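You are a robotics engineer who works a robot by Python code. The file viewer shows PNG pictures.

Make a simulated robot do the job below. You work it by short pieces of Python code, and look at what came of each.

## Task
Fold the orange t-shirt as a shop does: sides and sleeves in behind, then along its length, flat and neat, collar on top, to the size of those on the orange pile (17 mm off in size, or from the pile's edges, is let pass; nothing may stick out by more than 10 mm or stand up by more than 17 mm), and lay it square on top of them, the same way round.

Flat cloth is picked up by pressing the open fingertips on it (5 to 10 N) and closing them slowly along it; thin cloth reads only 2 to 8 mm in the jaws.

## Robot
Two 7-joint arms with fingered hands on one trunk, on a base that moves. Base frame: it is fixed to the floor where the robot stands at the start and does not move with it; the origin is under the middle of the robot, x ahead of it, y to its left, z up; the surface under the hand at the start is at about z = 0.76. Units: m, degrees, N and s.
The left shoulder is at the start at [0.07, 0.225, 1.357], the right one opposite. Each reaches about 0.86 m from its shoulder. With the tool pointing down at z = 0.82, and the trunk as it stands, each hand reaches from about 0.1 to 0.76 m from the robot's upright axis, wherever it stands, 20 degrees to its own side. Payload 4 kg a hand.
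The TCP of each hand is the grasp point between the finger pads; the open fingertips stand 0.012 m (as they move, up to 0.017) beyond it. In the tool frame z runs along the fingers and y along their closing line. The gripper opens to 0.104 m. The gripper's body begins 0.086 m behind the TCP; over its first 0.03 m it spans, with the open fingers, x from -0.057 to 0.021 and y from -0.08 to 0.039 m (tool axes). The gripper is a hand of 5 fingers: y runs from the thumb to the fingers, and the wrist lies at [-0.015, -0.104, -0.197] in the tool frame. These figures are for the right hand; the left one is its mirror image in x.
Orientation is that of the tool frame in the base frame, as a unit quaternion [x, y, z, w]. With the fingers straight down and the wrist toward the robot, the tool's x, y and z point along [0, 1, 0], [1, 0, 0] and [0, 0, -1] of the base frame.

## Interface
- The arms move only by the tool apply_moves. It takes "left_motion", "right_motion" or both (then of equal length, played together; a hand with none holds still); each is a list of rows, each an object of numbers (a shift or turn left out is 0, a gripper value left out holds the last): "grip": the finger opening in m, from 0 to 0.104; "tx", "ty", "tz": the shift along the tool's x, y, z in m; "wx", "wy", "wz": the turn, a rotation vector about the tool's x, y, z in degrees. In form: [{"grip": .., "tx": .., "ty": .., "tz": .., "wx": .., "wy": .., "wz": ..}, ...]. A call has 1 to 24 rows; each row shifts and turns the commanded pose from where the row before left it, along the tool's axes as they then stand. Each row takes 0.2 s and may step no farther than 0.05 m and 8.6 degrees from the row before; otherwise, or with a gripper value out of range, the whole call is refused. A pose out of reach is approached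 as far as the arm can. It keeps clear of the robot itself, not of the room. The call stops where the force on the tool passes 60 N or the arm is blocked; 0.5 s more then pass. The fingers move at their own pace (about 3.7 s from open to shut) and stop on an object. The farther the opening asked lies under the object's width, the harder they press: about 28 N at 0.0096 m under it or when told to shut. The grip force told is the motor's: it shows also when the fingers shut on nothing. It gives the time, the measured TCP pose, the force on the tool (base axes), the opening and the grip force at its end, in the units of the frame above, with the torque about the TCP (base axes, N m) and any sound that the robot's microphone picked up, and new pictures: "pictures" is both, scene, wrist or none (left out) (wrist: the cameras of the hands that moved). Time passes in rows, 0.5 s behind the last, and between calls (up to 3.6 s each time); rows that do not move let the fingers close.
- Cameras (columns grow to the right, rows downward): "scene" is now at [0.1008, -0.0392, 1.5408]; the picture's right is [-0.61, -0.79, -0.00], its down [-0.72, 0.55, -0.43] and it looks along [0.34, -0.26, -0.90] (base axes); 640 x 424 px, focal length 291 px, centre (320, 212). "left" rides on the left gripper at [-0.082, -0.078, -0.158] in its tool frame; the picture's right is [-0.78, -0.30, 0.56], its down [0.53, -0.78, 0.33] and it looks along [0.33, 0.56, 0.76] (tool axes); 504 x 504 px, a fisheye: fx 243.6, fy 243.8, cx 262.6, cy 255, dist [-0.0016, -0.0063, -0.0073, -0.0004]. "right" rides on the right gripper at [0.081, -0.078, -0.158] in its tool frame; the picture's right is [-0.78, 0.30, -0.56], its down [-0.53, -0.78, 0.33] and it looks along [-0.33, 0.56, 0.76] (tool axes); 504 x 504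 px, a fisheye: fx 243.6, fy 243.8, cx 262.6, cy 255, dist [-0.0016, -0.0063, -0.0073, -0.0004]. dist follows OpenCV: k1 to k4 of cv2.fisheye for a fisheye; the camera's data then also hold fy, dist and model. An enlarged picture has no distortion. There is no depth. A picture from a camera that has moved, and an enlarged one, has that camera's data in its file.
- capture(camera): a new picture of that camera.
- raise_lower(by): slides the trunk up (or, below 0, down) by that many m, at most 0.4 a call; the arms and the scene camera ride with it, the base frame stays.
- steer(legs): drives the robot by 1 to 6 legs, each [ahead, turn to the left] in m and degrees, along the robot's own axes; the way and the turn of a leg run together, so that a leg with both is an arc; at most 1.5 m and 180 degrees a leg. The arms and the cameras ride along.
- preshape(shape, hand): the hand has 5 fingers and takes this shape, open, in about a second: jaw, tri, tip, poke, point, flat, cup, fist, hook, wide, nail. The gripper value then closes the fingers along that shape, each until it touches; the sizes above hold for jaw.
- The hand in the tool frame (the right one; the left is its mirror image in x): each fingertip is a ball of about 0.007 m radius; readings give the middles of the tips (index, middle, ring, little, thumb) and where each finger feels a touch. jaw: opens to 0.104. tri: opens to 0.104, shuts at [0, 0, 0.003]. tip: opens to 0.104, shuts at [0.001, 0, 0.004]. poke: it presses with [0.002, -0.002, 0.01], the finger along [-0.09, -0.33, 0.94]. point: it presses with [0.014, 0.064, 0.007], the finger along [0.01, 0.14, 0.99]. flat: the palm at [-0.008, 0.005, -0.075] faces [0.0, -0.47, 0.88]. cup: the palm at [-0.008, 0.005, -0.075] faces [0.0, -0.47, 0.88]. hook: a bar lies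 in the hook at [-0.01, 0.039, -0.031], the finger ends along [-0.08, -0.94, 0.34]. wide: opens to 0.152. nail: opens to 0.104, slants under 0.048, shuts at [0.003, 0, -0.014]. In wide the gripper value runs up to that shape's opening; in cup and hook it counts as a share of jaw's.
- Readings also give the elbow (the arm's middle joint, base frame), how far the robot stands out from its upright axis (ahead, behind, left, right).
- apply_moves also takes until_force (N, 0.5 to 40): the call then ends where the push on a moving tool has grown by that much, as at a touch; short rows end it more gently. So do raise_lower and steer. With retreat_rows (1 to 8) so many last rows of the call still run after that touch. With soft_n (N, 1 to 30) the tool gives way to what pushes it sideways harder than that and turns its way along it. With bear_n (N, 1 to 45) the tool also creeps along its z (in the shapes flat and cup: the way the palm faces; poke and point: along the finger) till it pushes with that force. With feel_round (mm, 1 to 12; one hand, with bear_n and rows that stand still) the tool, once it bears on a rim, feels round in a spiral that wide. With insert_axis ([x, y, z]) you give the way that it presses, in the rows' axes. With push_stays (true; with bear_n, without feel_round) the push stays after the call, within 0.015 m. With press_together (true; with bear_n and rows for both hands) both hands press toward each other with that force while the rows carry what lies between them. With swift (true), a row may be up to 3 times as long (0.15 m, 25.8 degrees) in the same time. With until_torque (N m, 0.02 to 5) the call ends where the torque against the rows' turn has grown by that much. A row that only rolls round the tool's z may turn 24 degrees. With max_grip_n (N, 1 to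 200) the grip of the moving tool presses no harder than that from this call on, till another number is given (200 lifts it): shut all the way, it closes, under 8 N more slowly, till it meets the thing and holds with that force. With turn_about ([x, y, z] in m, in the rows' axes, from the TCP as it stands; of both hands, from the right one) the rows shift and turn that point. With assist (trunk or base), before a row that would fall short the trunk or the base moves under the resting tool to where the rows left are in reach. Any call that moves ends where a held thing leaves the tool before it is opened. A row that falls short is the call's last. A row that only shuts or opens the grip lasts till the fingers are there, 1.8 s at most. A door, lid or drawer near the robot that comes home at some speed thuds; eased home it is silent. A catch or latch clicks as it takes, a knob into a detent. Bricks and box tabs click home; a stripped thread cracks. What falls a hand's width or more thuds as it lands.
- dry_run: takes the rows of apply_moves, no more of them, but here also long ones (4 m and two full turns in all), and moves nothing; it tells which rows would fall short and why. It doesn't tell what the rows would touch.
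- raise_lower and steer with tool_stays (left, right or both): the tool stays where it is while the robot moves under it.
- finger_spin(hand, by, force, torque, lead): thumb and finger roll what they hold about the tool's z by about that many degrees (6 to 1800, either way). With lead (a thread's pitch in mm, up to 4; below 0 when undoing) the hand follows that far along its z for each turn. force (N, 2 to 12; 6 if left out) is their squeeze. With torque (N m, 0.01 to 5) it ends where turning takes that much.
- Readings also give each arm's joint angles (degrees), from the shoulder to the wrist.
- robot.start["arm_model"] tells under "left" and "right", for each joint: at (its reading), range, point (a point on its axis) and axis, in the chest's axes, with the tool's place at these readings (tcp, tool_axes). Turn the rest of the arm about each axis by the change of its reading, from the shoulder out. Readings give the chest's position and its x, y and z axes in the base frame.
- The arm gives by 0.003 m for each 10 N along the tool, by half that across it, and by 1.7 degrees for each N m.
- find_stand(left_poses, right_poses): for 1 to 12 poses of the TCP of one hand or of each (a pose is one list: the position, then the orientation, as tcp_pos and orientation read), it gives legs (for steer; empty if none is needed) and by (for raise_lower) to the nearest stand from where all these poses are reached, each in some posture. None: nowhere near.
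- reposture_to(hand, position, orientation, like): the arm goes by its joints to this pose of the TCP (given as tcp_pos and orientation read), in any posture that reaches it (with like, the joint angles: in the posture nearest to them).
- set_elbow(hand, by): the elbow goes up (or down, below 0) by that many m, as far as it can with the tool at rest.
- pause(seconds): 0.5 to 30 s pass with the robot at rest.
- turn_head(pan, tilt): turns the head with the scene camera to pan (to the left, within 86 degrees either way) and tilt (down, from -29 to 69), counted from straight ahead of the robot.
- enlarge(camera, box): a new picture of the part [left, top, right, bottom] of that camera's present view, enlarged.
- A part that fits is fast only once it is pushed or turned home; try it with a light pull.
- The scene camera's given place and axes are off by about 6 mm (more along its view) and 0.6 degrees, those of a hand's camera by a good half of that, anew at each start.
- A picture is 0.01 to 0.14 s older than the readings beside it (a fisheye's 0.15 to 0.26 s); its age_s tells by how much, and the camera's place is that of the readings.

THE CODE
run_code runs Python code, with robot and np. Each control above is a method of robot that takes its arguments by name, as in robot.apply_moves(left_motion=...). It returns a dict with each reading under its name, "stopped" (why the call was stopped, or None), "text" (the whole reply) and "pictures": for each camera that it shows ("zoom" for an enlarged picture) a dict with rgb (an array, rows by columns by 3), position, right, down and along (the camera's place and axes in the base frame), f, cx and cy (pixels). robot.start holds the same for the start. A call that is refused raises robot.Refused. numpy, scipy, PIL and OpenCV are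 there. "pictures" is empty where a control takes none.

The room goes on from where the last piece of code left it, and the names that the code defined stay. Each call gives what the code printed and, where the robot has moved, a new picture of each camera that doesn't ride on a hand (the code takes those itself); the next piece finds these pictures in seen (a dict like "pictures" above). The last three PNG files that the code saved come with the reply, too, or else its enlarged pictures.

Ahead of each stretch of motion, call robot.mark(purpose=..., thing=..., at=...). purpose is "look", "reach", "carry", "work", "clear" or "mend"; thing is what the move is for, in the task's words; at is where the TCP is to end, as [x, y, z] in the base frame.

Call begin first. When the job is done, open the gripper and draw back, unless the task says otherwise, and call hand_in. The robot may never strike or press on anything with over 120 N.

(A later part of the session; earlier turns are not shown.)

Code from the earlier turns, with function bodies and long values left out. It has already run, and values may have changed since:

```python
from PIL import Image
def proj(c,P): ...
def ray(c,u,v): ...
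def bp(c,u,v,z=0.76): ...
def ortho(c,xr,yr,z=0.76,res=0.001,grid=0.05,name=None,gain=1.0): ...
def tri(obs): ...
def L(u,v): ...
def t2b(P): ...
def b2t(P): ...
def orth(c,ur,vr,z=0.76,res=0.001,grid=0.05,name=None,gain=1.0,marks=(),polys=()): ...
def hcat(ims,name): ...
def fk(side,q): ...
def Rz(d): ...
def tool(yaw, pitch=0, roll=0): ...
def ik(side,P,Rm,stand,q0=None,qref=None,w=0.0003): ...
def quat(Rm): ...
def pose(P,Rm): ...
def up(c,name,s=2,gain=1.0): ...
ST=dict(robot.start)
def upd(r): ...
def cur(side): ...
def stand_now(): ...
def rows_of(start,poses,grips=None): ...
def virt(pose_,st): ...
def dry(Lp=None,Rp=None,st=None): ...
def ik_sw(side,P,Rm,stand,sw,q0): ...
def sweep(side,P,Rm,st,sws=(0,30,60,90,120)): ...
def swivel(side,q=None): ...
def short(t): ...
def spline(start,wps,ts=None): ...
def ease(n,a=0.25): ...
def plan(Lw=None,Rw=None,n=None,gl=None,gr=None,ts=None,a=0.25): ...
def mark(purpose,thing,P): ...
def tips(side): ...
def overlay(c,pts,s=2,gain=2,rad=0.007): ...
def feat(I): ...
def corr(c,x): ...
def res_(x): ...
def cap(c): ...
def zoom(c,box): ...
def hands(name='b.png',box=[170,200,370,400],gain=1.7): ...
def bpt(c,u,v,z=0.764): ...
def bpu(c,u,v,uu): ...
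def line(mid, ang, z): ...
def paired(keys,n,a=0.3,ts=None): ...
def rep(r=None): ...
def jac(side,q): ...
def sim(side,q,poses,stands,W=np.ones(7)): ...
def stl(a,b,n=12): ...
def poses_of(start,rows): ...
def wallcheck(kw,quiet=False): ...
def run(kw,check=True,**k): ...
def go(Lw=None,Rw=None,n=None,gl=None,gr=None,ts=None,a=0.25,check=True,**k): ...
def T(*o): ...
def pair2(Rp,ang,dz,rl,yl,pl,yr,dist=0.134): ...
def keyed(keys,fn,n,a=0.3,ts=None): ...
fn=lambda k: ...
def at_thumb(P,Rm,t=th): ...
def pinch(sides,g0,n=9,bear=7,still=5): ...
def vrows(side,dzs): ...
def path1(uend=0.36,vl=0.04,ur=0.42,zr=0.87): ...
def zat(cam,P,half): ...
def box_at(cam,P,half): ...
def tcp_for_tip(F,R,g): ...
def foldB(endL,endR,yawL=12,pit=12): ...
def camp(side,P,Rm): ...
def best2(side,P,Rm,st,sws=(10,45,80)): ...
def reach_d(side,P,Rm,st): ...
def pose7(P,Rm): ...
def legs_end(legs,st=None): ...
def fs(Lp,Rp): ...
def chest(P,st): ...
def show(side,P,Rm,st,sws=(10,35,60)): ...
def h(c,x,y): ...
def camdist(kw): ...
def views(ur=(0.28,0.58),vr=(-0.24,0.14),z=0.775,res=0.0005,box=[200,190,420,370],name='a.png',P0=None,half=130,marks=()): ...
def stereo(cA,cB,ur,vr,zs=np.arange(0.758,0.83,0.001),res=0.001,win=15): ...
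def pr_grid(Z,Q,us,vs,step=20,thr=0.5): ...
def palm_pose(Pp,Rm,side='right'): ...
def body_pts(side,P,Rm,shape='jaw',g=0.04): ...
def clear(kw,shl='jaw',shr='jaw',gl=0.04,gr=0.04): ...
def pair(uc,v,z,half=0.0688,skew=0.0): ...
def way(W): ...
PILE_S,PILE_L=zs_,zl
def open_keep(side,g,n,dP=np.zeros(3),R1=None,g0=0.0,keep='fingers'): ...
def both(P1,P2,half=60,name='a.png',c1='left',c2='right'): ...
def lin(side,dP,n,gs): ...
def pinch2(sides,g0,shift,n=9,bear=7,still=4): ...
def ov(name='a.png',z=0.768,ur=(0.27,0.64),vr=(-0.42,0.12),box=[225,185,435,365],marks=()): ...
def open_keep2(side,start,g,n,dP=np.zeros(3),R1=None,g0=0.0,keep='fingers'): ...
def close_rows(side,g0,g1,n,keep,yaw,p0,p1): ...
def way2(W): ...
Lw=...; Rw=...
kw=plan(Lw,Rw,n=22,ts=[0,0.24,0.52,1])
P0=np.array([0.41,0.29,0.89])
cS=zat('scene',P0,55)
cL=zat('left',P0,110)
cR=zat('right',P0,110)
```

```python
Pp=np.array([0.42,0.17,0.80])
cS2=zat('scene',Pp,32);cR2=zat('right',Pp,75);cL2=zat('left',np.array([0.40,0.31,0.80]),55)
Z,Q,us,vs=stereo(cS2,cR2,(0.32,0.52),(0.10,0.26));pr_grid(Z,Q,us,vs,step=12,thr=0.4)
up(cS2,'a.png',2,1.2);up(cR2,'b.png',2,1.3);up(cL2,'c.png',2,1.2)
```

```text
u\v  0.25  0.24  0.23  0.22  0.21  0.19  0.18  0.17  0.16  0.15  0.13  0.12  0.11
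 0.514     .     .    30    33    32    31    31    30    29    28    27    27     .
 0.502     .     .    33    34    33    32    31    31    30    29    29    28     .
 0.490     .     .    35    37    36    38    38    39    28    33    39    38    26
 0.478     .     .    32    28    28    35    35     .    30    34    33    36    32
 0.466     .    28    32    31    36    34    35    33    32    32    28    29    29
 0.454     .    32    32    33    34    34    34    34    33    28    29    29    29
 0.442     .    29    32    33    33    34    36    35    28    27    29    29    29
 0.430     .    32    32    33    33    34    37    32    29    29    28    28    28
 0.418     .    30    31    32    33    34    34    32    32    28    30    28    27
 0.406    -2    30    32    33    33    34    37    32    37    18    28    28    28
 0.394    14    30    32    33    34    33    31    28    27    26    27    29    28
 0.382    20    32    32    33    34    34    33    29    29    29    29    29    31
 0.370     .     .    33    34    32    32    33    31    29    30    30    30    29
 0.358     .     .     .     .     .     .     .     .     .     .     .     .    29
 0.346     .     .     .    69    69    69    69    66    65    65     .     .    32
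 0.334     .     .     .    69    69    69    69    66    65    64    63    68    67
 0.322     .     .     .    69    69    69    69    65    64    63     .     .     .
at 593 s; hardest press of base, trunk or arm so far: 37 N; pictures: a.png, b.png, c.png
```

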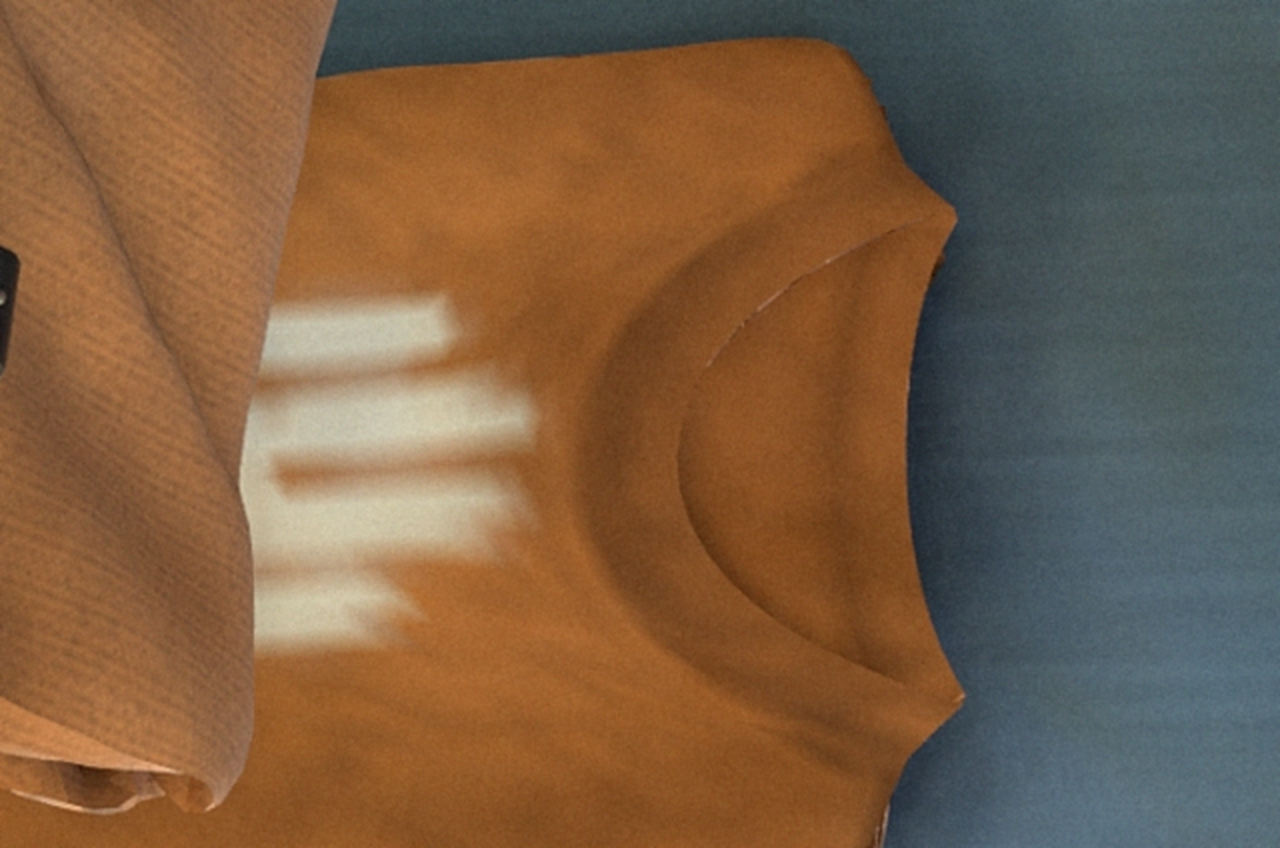

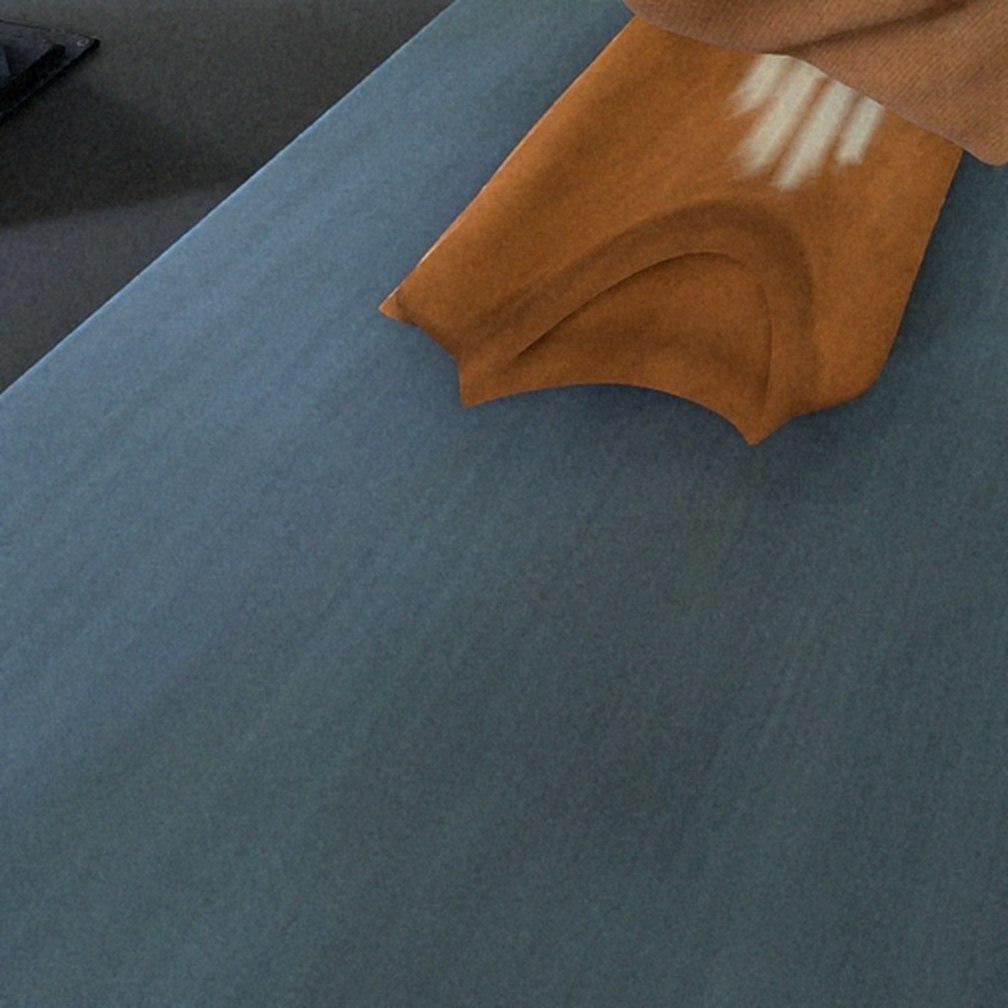

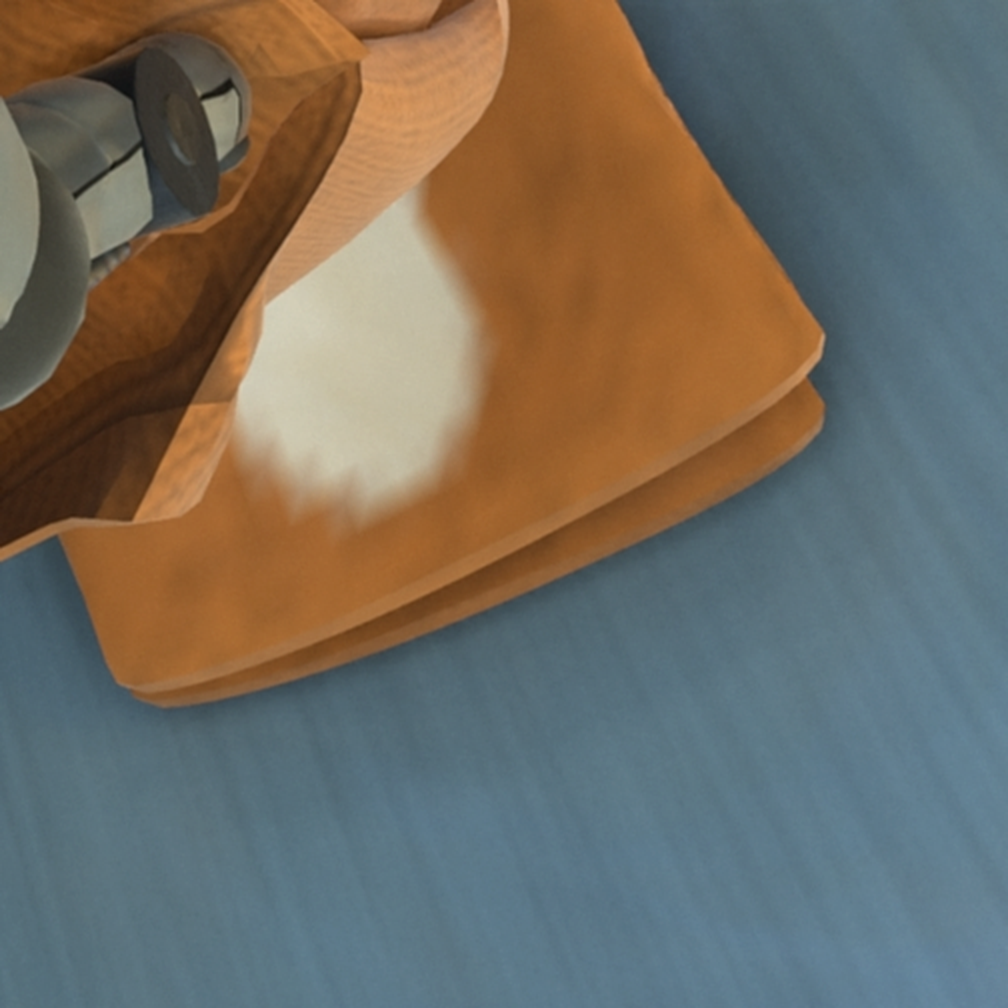

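```python
cLp=zat('left',np.array([0.40,0.24,0.79]),100)
Is=[orth(c,(0.30,0.53),(0.08,0.36),z=0.789,res=0.0005,grid=0.02,gain=1.2) for c in(PILE_S,cS,cLp)]
J=Image.new('RGB',(Is[0].width*3,Is[0].height));[J.paste(x,(i*Is[0].width,0)) for i,x in enumerate(Is)];J.save('a.png')
Lw,Rw=way2([(0.412,0.335,0.985,0.0,-0.005,-12,12),(0.412,0.36,0.955,0.002,-0.004,-20,20)])
kw=plan(Lw,Rw,n=10,ts=[0,0.55,1])
print(clear(kw,gl=0.01,gr=0.01));print(robot.dry_run(**kw)['text'][:200]);print(wallcheck(kw))
Lw3,Rw3=way2([(0.412,0.335,0.985,0.0,-0.005,-12,12),(0.412,0.36,0.955,0.002,-0.004,-20,20),(0.412,0.30,0.91,0.004,-0.002,-26,26),(0.412,0.215,0.835,0.006,0,-32,32)])
for s,w in(('left',Lw3),('right',Rw3)):
    f=spline(cur(s),w,[0,0.2,0.4,0.7,1])
    for e in(0.4,0.7,1.0):
        ps=[f(x) for x in np.linspace(0,e,20)[1:]];q,el=sim(s,ST[s+'_joint angles'],ps,[stand_now()]*len(ps));print(s,e,np.round(q),np.round(el[-1],3))
```

```text
[0.046 0.046 0.047 0.048 0.048 0.048 0.048 0.048 0.047 0.047]
every row is in reach
left fingertips at the last pose, as now bent (base frame): [[0.433, 0.213, 0.949], [0.453, 0.206, 0.949], [0.47, 0.204, 0.954], [0.483, 0.194, 0.966], [0.445, 0.225, 0.958]]
rig
  pred elbow min v -0.116 z 1.130, wrist min v 0.168 [ 46.  -5. -63.  58.  76. -41. -48.]
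True
left 0.4 [ 48.  61. -72. 115.  77. -69. -48.] [0.132 0.592 1.237]
left 0.7 [ 46.  48. -78. 112.  62. -73. -35.] [0.177 0.55  1.19 ]
left 1.0 [ 42.  28. -85.  99.  48. -74. -26.] [0.219 0.463 1.13 ]
right 0.4 [ 46.  -5. -62.  58.  76. -41. -48.] [ 0.333 -0.069  1.13 ]
right 0.7 [ 37.   3. -57.  62.  87. -40. -66.] [ 0.306 -0.12   1.094]
right 1.0 [ 28.   7. -45.  53. 104. -47. -97.] [ 0.267 -0.151  1.066]
at 593 s; hardest press of base, trunk or arm so far: 37 N; pictures: scene, a.png
```

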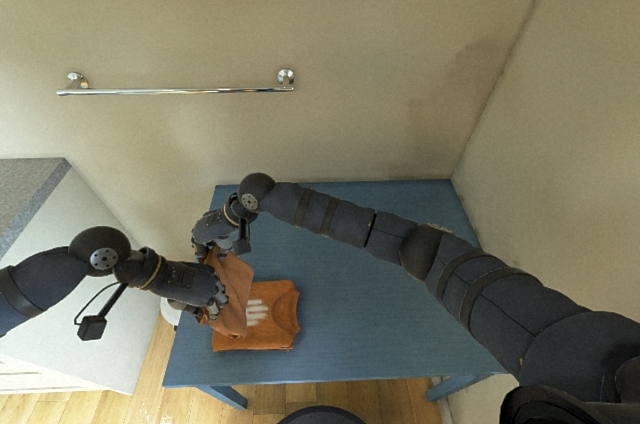

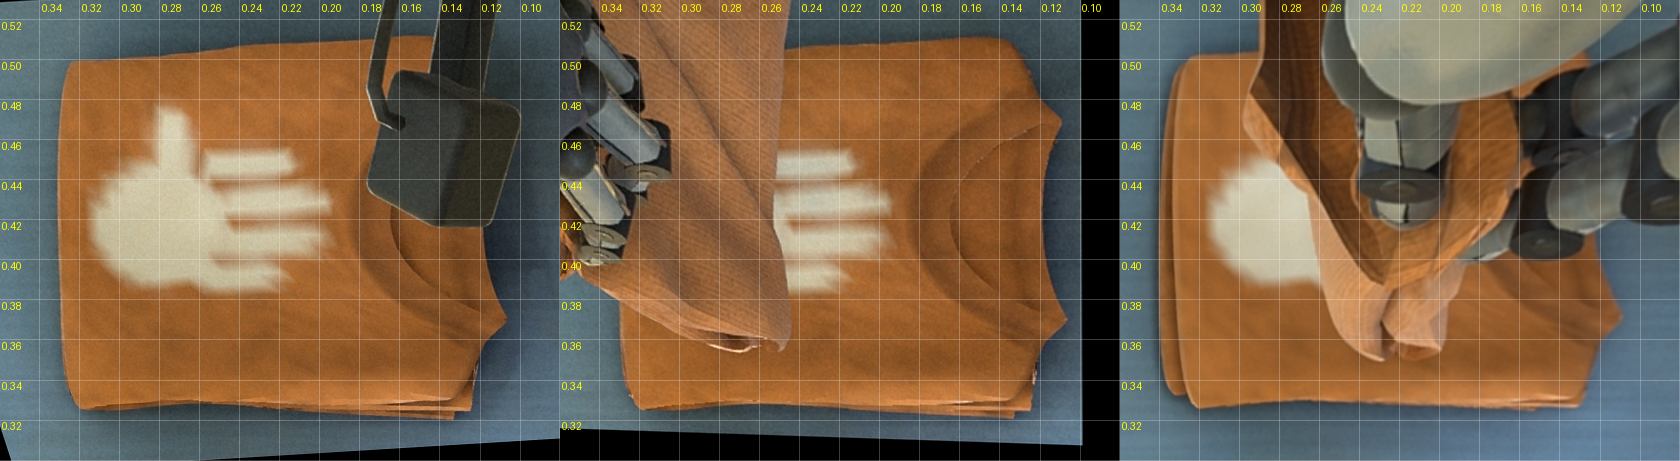

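```python
Lw,Rw=way2([(0.4125,0.338,0.985,0.0,-0.005,-13,13),(0.4135,0.366,0.955,0.002,-0.004,-23,23)])
r=go(Lw,Rw,n=10,ts=[0,0.55,1])
P0=np.array([0.41,0.33,0.86])
cL=zat('left',P0,100);cR=zat('right',P0,100);cS=zat('scene',P0,50)
J=Image.new('RGB',(1512,756));J.paste(up(cL,None,1.5,1.2),(0,0));J.paste(up(cR,None,1.5,1.3),(756,0));J.save('a.png');up(cS,'c.png',2,1.25)
```

```text
pred elbow min v -0.116 z 1.126, wrist min v 0.168 [ 45.  -6. -61.  56.  79. -40. -53.]
t 595.2 stopped: None stand [-0.001  0.064  8.064  1.35 ]
  l [0.3463 0.3649 0.9569] yaw -89.9 tilt 23.1 w 0.0048 gf 28.6 F [0.4 1.5 0.9] elb [0.138 0.591 1.239] q [ 50.  60. -74. 115.  74. -71. -46.]
  r [0.4806 0.367  0.9517] yaw 90.3 tilt 22.9 w 0.0112 gf 28.3 F [-0.5 -0.9  0.3] elb [ 0.347 -0.074  1.144] q [ 50.  -4. -71.  56.  89. -34. -52.]
  !! hardest press of base, trunk or arm so far: 37 N
at 595 s; hardest press of base, trunk or arm so far: 37 N; pictures: scene, a.png, c.png
```

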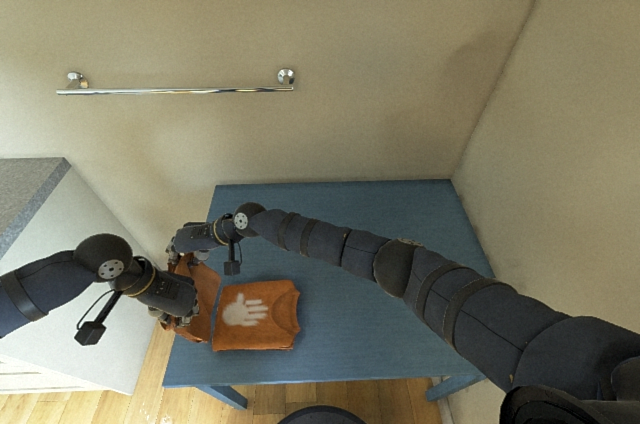

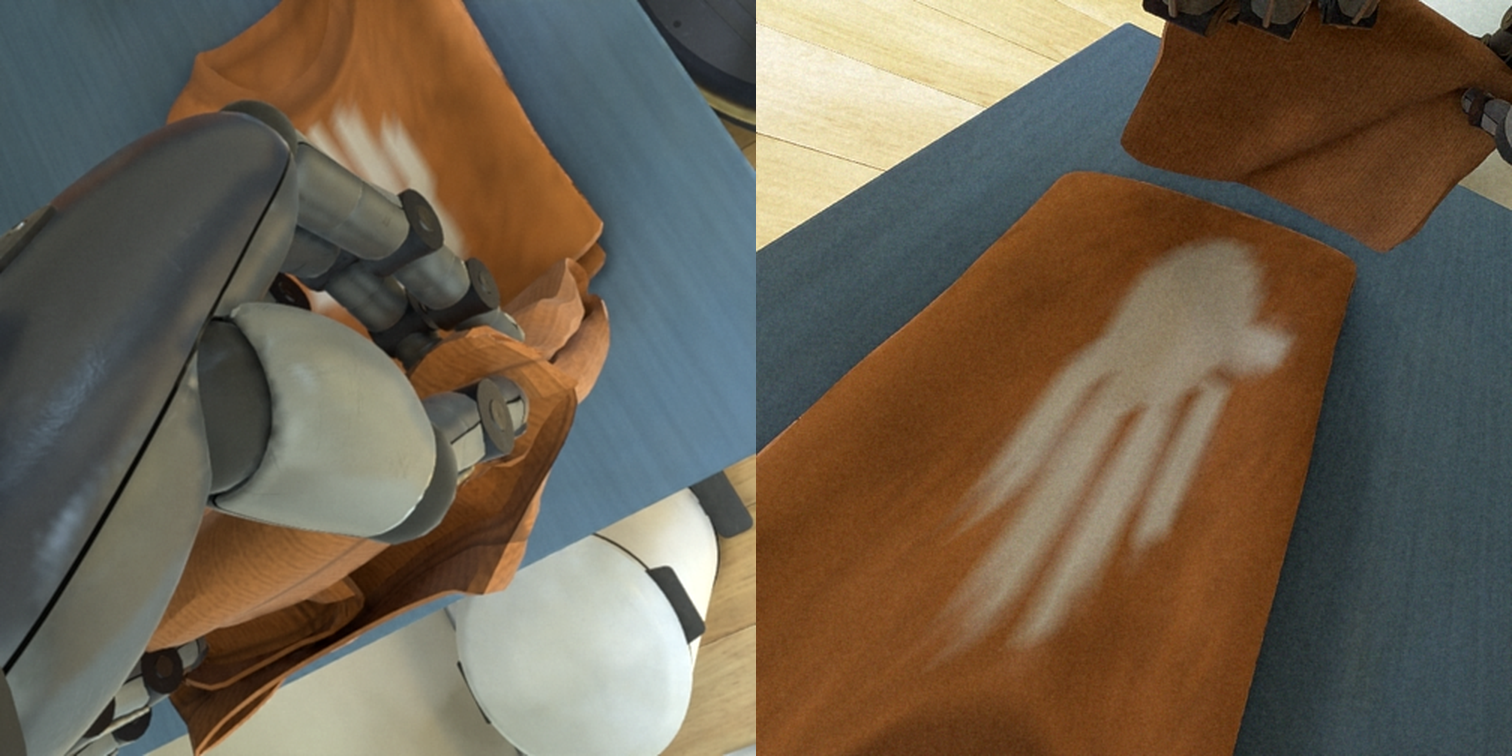

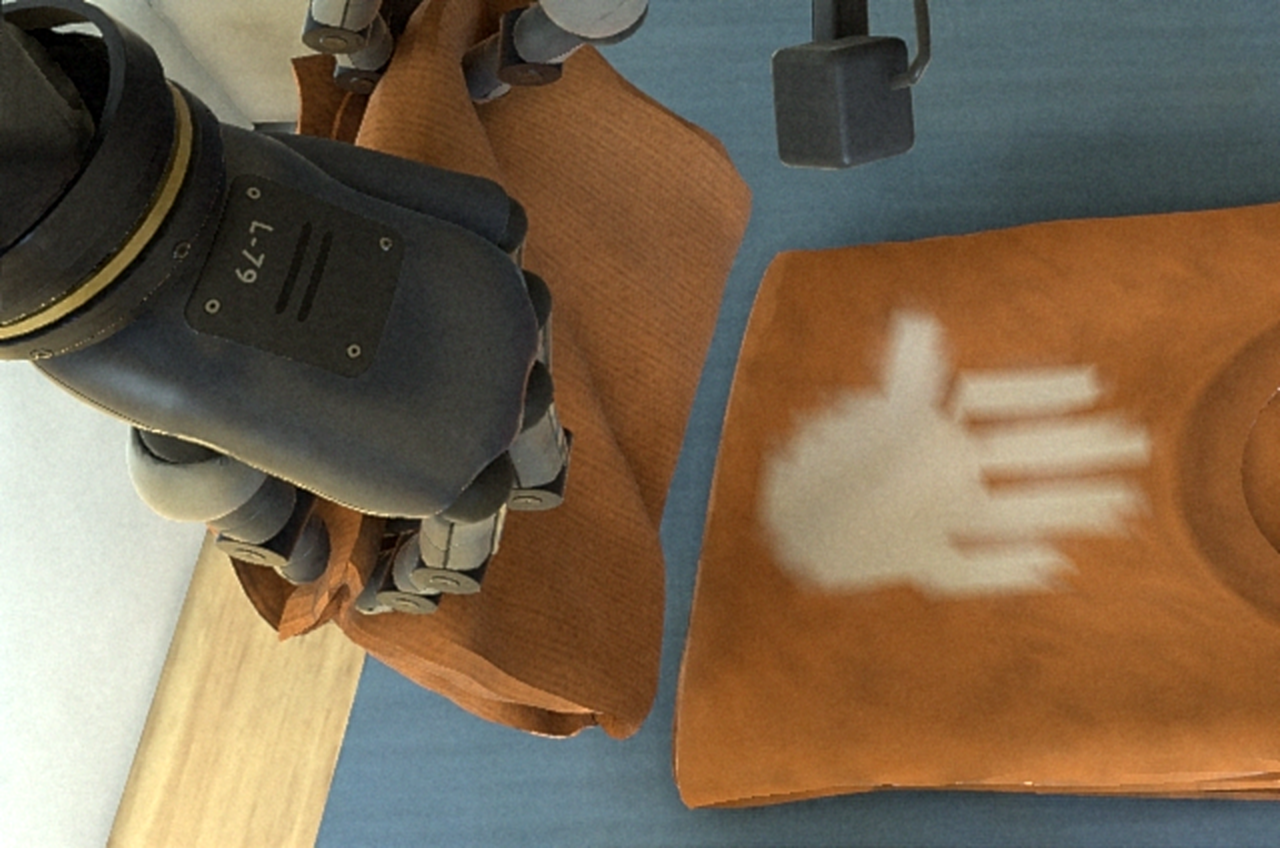

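```python
print('near',T(h(cS,630,737),(cR,(1122-756)/1.5,147/1.5),(cL,570/1.5,258/1.5)))
print('far',T(h(cS,750,195),(cR,(1382-756)/1.5,252/1.5)))
print('mid',T(h(cS,660,530),(cR,(1240-756)/1.5,183/1.5)))
print('pile corners',T(h(cS,690,806),(cR,(1065-756)/1.5,175/1.5),(cL,603/1.5,225/1.5)),T(h(cS,780,254),(cR,(1355-756)/1.5,262/1.5)))
print(ST['left_fingertips'],ST['right_fingertips'])
```

```text
near (array([0.3398, 0.3313, 0.8151]), np.float64(0.146), [[0.8, -3.7], [-0.1, 0.1], [2.7, -1.2]])
far (array([0.5009, 0.3241, 0.8255]), np.float64(0.207), [[0.5, 0.1], [0.2, -0.3]])
mid (array([0.4013, 0.3398, 0.8039]), np.float64(0.165), [[-1.2, -0.5], [-0.7, 0.8]])
pile corners (array([0.326 , 0.3209, 0.7866]), np.float64(0.177), [[-1.8, 0.8], [3.3, 0.2], [0.2, -3.0]]) (array([0.4961, 0.3231, 0.7935]), np.float64(0.226), [[-1.8, -0.6], [-0.7, 1.4]])
[[-0.0075, 0.0122, 0.0044], [0.0107, 0.0123, 0.0042], [0.0276, 0.0072, 0.0009], [0.0439, 0.0079, -0.012], [-0.0022, -0.0054, 0.0013]] [[0.0059, 0.0157, 0.0045], [-0.0122, 0.0154, 0.0032], [-0.0281, 0.0086, 0.0009], [-0.0429, 0.0116, -0.012], [0.0017, -0.004, -0.0001]]
at 595 s; hardest press of base, trunk or arm so far: 37 N; pictures: none, as the robot has not moved
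```

```python
Lw,Rw=way2([(0.412,0.362,0.934,0.002,-0.004,-24,24),(0.411,0.32,0.921,0.003,-0.003,-27,27),(0.411,0.275,0.895,0.004,-0.002,-30,30),(0.411,0.245,0.862,0.004,0,-32,32)])
kw=plan(Lw,Rw,n=16,ts=[0,0.2,0.45,0.74,1]);print(clear(kw,gl=0.01,gr=0.01))
r=run(kw)
P0=np.array([0.41,0.29,0.82])
cL=zat('left',P0,120);cR=zat('right',P0,100);cS=zat('scene',P0,45)
J=Image.new('RGB',(1512,756));J.paste(up(cL,None,1.5,1.2),(0,0));J.paste(up(cR,None,1.5,1.3),(756,0));J.save('a.png');up(cS,'c.png',2,1.25)
```

```text
[0.047 0.047 0.047 0.047 0.048 0.047 0.047 0.047 0.047 0.046 0.046 0.047 0.047 0.047 0.047 0.047]
  pred elbow min v -0.154 z 1.078, wrist min v 0.054 [ 32.   8. -55.  57. 109. -41. -91.]
t 599.1 stopped: None stand [-0.     0.064  8.064  1.351]
  l [0.3444 0.2426 0.8627] yaw -90.0 tilt 31.9 w 0.0048 gf 27.8 F [0.8 1.6 0.5] elb [0.212 0.493 1.151] q [ 45.  34. -84. 105.  51. -76. -26.]
  r [0.4772 0.2462 0.8628] yaw 89.9 tilt 32.2 w 0.0112 gf 27.8 F [0.3 0.1 1.6] elb [ 0.298 -0.161  1.086] q [ 34.  10. -61.  58. 116. -38. -93.]
  !! hardest press of base, trunk or arm so far: 37 N
at 599 s; hardest press of base, trunk or arm so far: 37 N; pictures: scene, a.png, c.png
```

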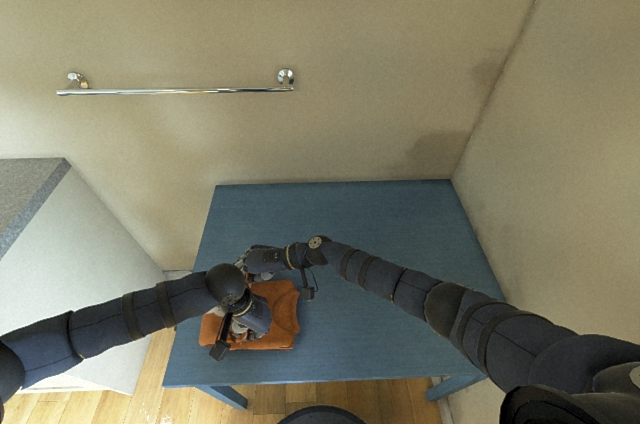

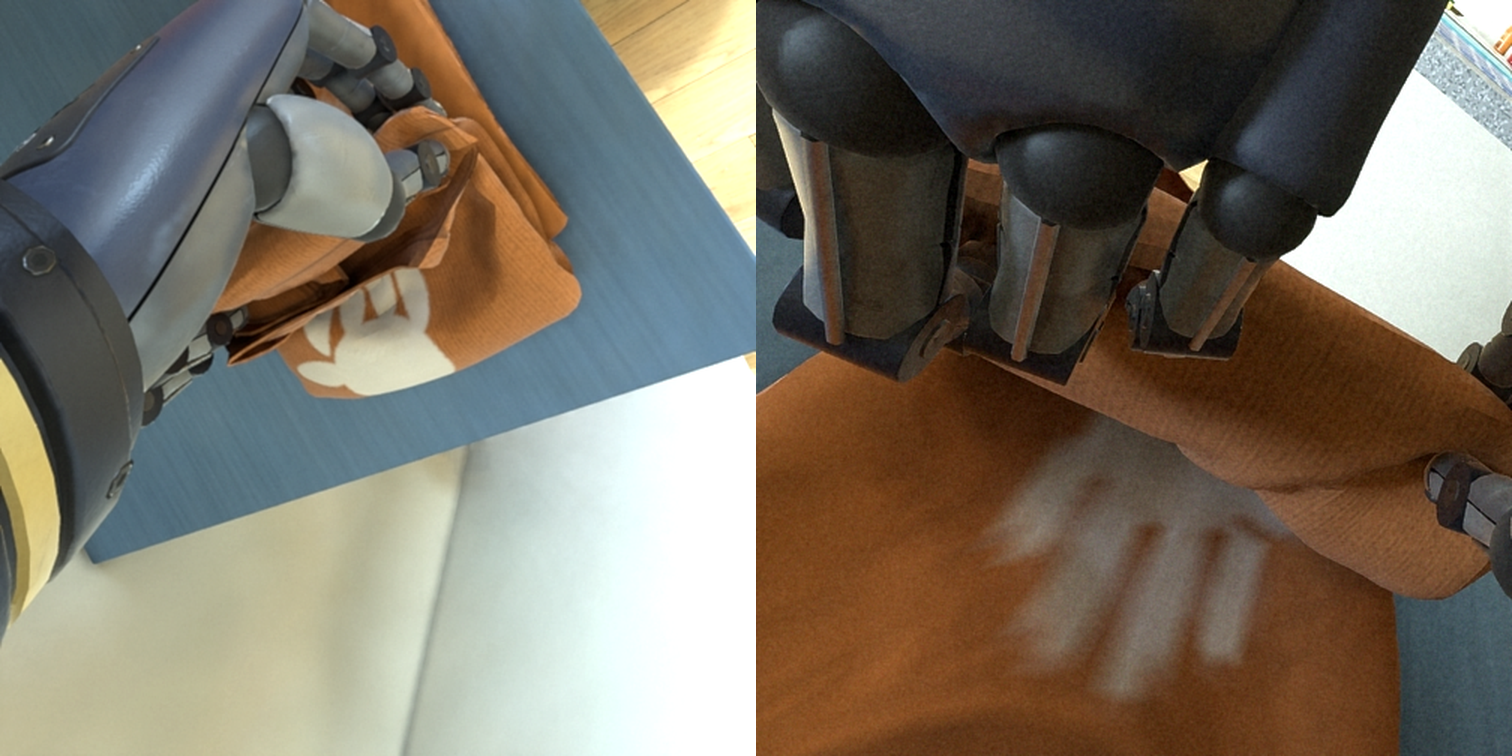

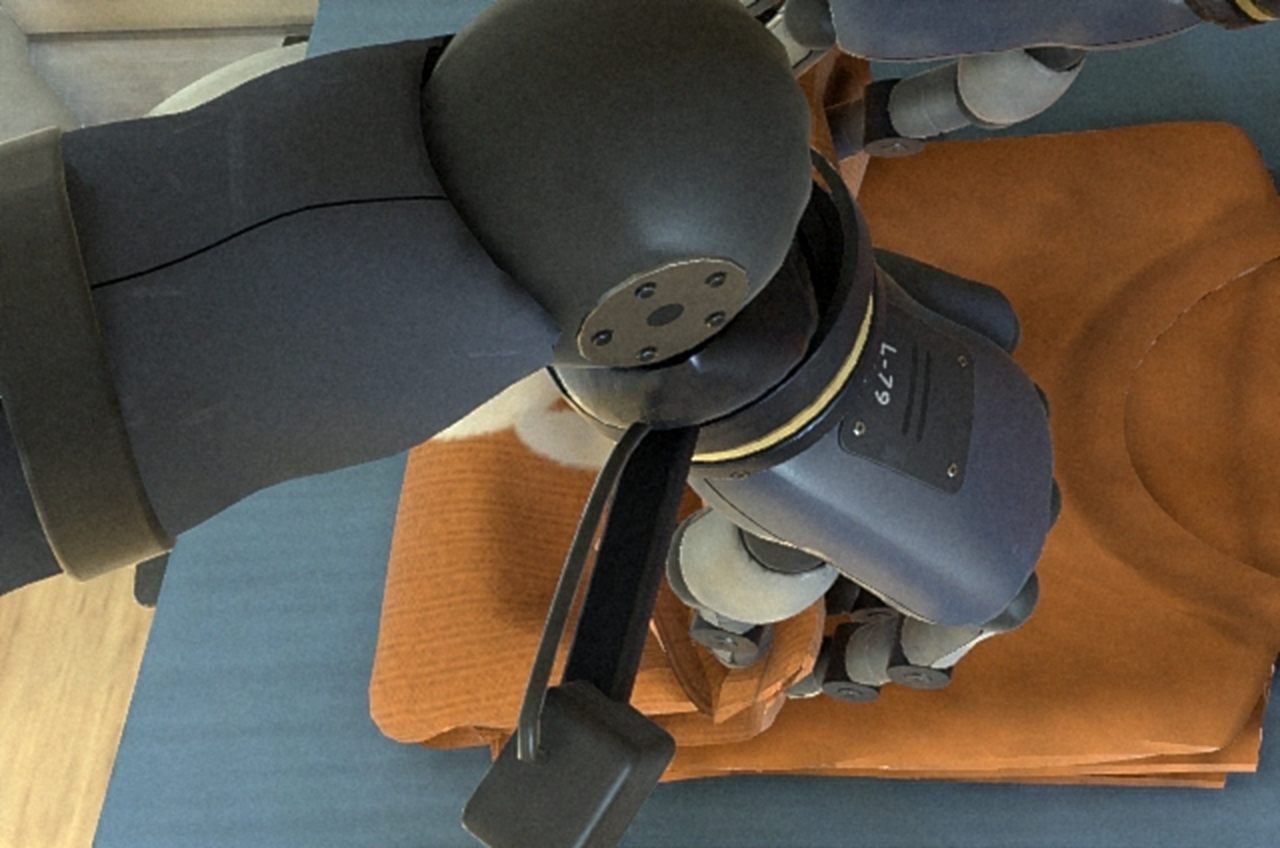

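```python
print('near fold corner',T(h(cS,378,722),(cL,578/1.5,298/1.5)))
print('print edge at fold end',T(h(cS,412,446),(cL,456/1.5,370/1.5)))
Is=[orth(c,(0.30,0.54),(0.16,0.40),z=0.81,res=0.0004,grid=0.02,gain=1.2) for c in(cS,cL,cR)]
J=Image.new('RGB',(Is[0].width*3,Is[0].height));[J.paste(x,(i*Is[0].width,0)) for i,x in enumerate(Is)];J.save('a.png')
up(zat('left',np.array([0.39,0.31,0.81]),70),'b.png',2,1.2)
```

```text
near fold corner (array([0.3352, 0.3453, 0.8223]), np.float64(0.111), [[0.1, -0.5], [0.4, -0.1]])
print edge at fold end (array([0.3977, 0.3433, 0.8443]), np.float64(0.115), [[1.3, -0.7], [0.9, 0.6]])
at 599 s; hardest press of base, trunk or arm so far: 37 N; pictures: a.png, b.png
```

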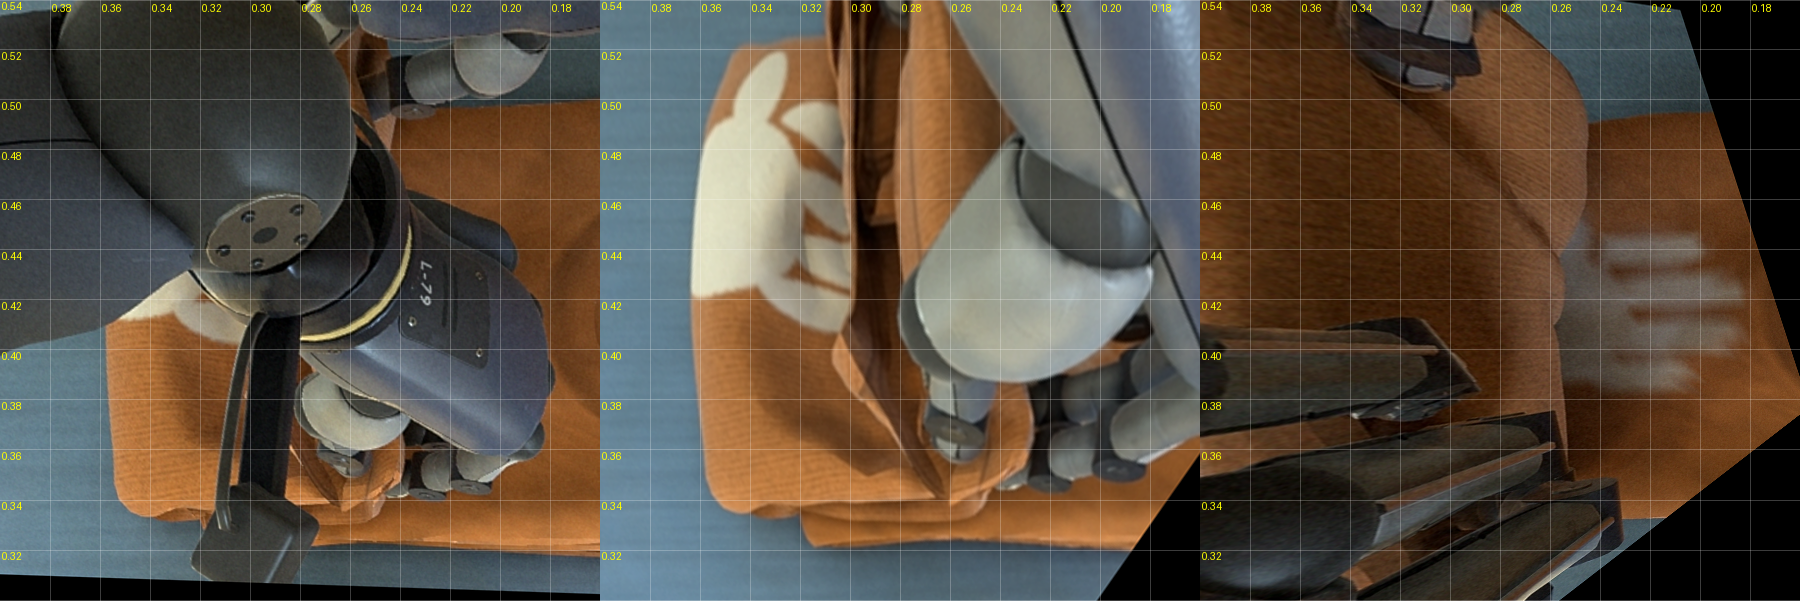

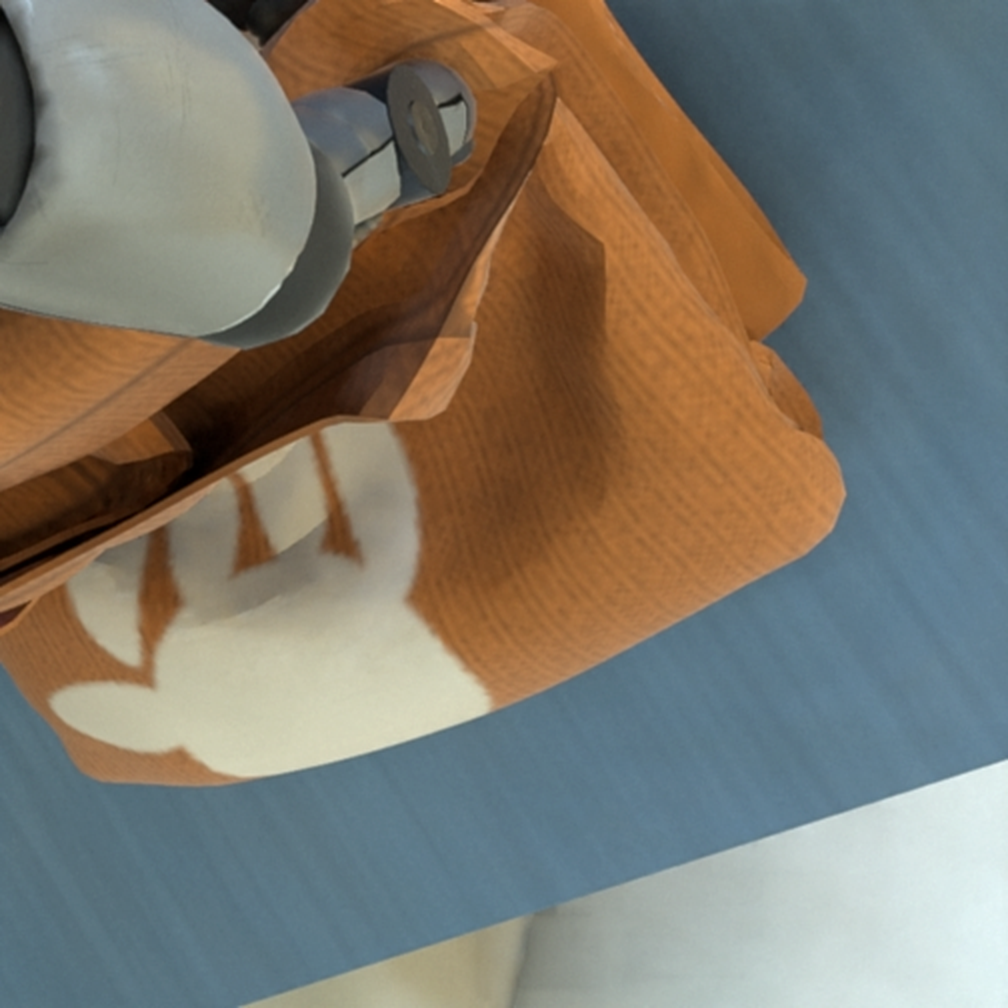

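```python
Lw,Rw=way2([(0.4105,0.23,0.849,0.004,0,-33,33),(0.4105,0.215,0.838,0.004,0,-34,34)])
kw=plan(Lw,Rw,n=7);print(clear(kw,gl=0.01,gr=0.01))
r=run(kw)
P0=np.array([0.41,0.27,0.82])
cL=zat('left',P0,120);cR=zat('right',P0,100);cS=zat('scene',P0,45)
J=Image.new('RGB',(1512,756));J.paste(up(cL,None,1.5,1.2),(0,0));J.paste(up(cR,None,1.5,1.3),(756,0));J.save('a.png');up(cS,'c.png',2,1.25)
Is=[orth(c,(0.30,0.54),(0.14,0.38),z=0.815,res=0.0004,grid=0.02,gain=1.2) for c in(cS,cL)]
J=Image.new('RGB',(Is[0].width*2,Is[0].height));[J.paste(x,(i*Is[0].width,0)) for i,x in enumerate(Is)];J.save('b.png')
```

```text
[0.047 0.047 0.047 0.047 0.047 0.047 0.047]
  pred elbow min v -0.167 z 1.076, wrist min v 0.021 [  31.   10.  -56.   53.  120.  -43. -103.]
t 601.0 stopped: None stand [-0.001  0.064  8.064  1.35 ]
  l [0.3431 0.2132 0.8379] yaw -90.2 tilt 33.9 w 0.0048 gf 28.1 F [0.1 2.5 0.4] elb [0.223 0.46  1.131] q [ 43.  28. -86.  99.  47. -76. -24.]
  r [0.4769 0.2176 0.8377] yaw 90.0 tilt 33.5 w 0.0112 gf 28.2 F [ 1.1 -0.1  1.1] elb [ 0.286 -0.169  1.077] q [  32.   11.  -58.   54.  120.  -42. -102.]
  !! hardest press of base, trunk or arm so far: 37 N
at 601 s; hardest press of base, trunk or arm so far: 37 N; pictures: scene, a.png, c.png, b.png
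```

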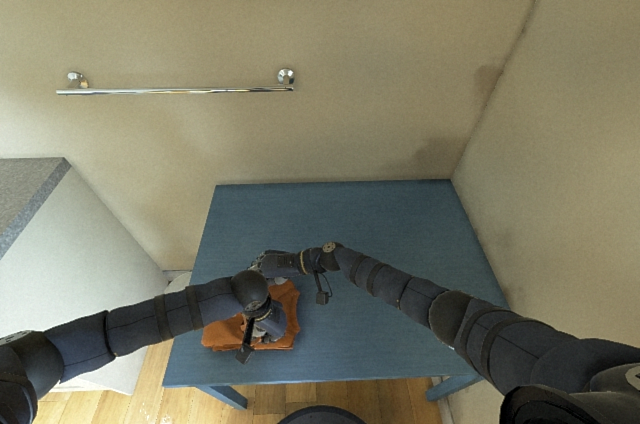

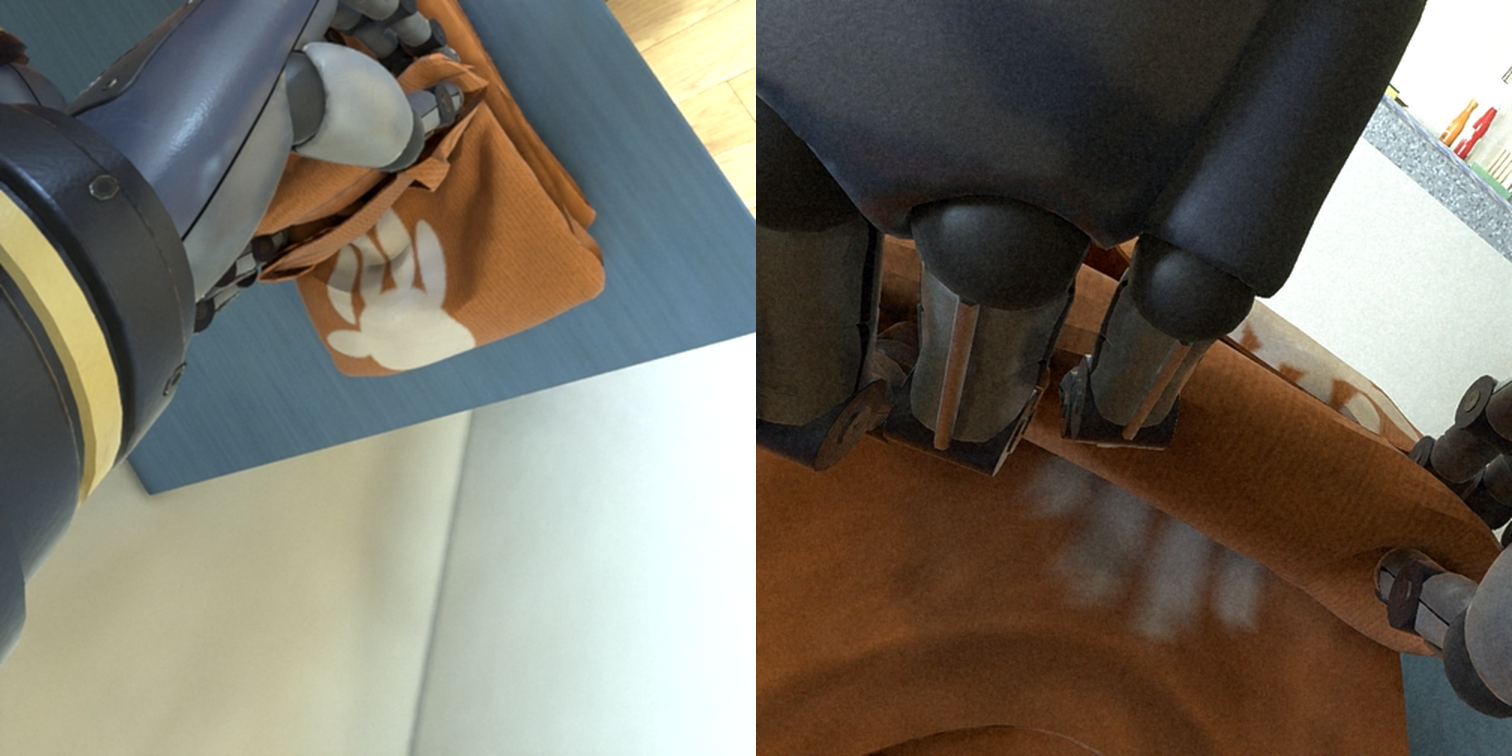

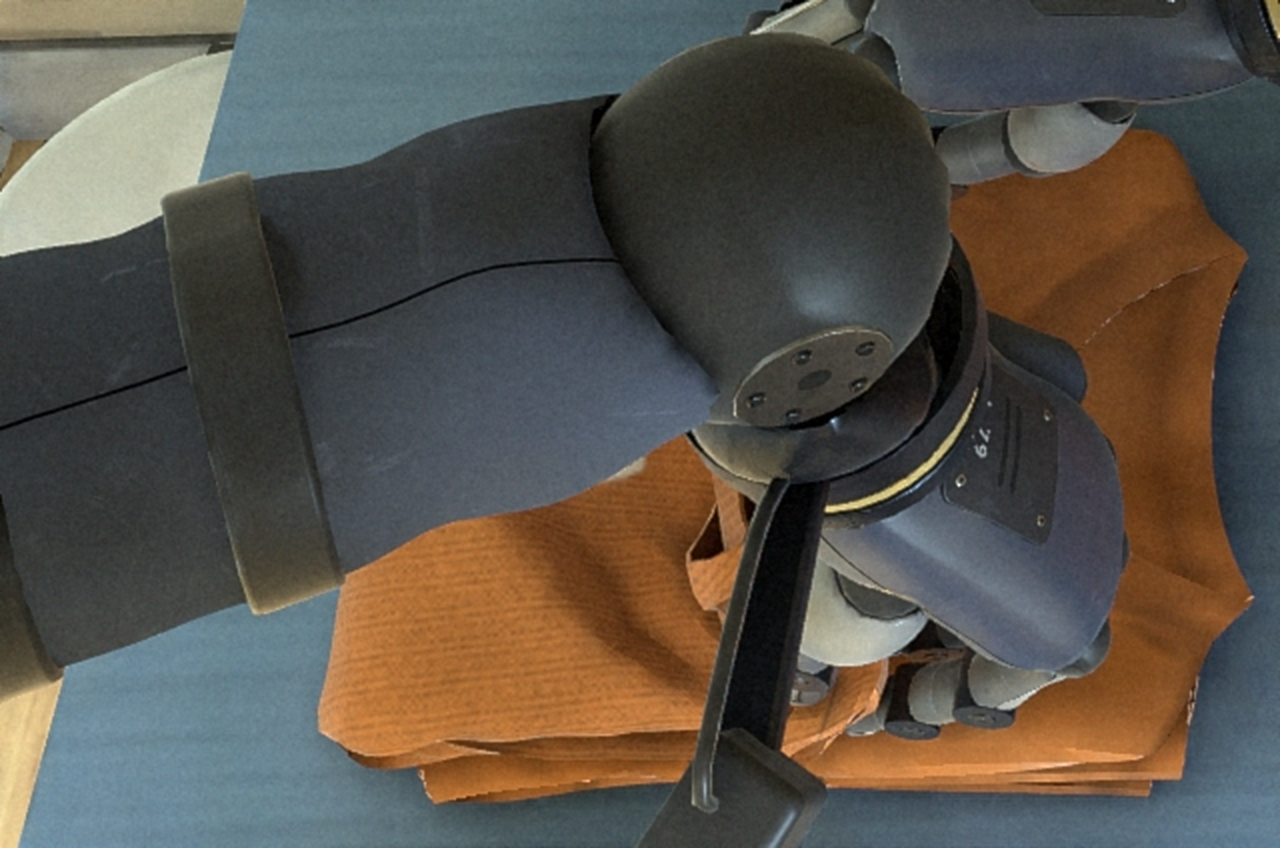

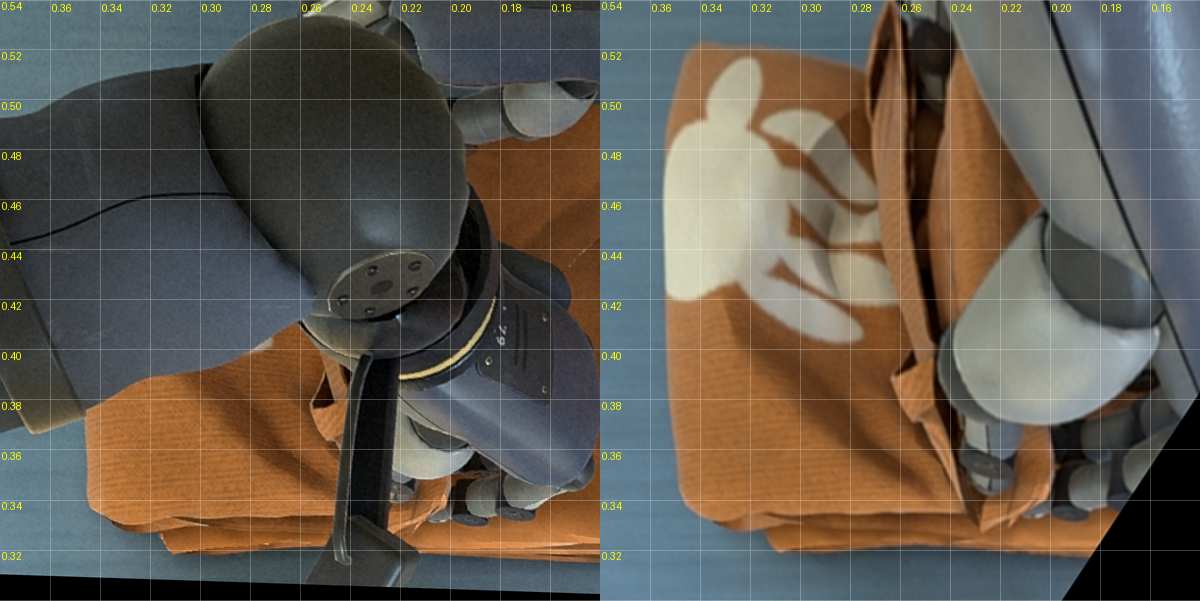

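```python
Lw,Rw=way2([(0.4105,0.191,0.835,0.004,0,-34,34)])
kw=plan(Lw,Rw,n=6)
r=run(kw)
P0=np.array([0.41,0.26,0.82])
cL=zat('left',P0,120);cR=zat('right',P0,100);cS=zat('scene',P0,45)
J=Image.new('RGB',(1512,756));J.paste(up(cL,None,1.5,1.2),(0,0));J.paste(up(cR,None,1.5,1.3),(756,0));J.save('a.png');up(cS,'c.png',2,1.25)
Is=[orth(c,(0.30,0.54),(0.14,0.38),z=0.815,res=0.0004,grid=0.02,gain=1.2) for c in(cS,cL)]
J=Image.new('RGB',(Is[0].width*2,Is[0].height));[J.paste(x,(i*Is[0].width,0)) for i,x in enumerate(Is)];J.save('b.png')
print(np.round(b2t(cL['position']),3),np.round(b2t(cS['position']),3),np.round(b2t(cR['position']),3))
```

```text
pred elbow min v -0.186 z 1.076, wrist min v -0.003 [  30.   14.  -56.   55.  121.  -44. -104.]
t 602.7 stopped: None stand [-0.001  0.064  8.064  1.35 ]
  l [0.344  0.1888 0.8351] yaw -90.2 tilt 33.9 w 0.0048 gf 27.7 F [-1.3  1.2  1.1] elb [0.231 0.44  1.124] q [ 43.  24. -86.  97.  46. -77. -23.]
  r [0.4779 0.1934 0.8352] yaw 90.0 tilt 34.3 w 0.0112 gf 27.9 F [-0.4 -0.   1.6] elb [ 0.279 -0.185  1.074] q [  30.   14.  -55.   55.  121.  -44. -104.]
  !! hardest press of base, trunk or arm so far: 37 N
[0.266 0.165 1.012] [0.123 0.066 1.559] [0.392 0.037 0.92 ]
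at 603 s; hardest press of base, trunk or arm so far: 37 N; pictures: scene, a.png, c.png, b.png
```

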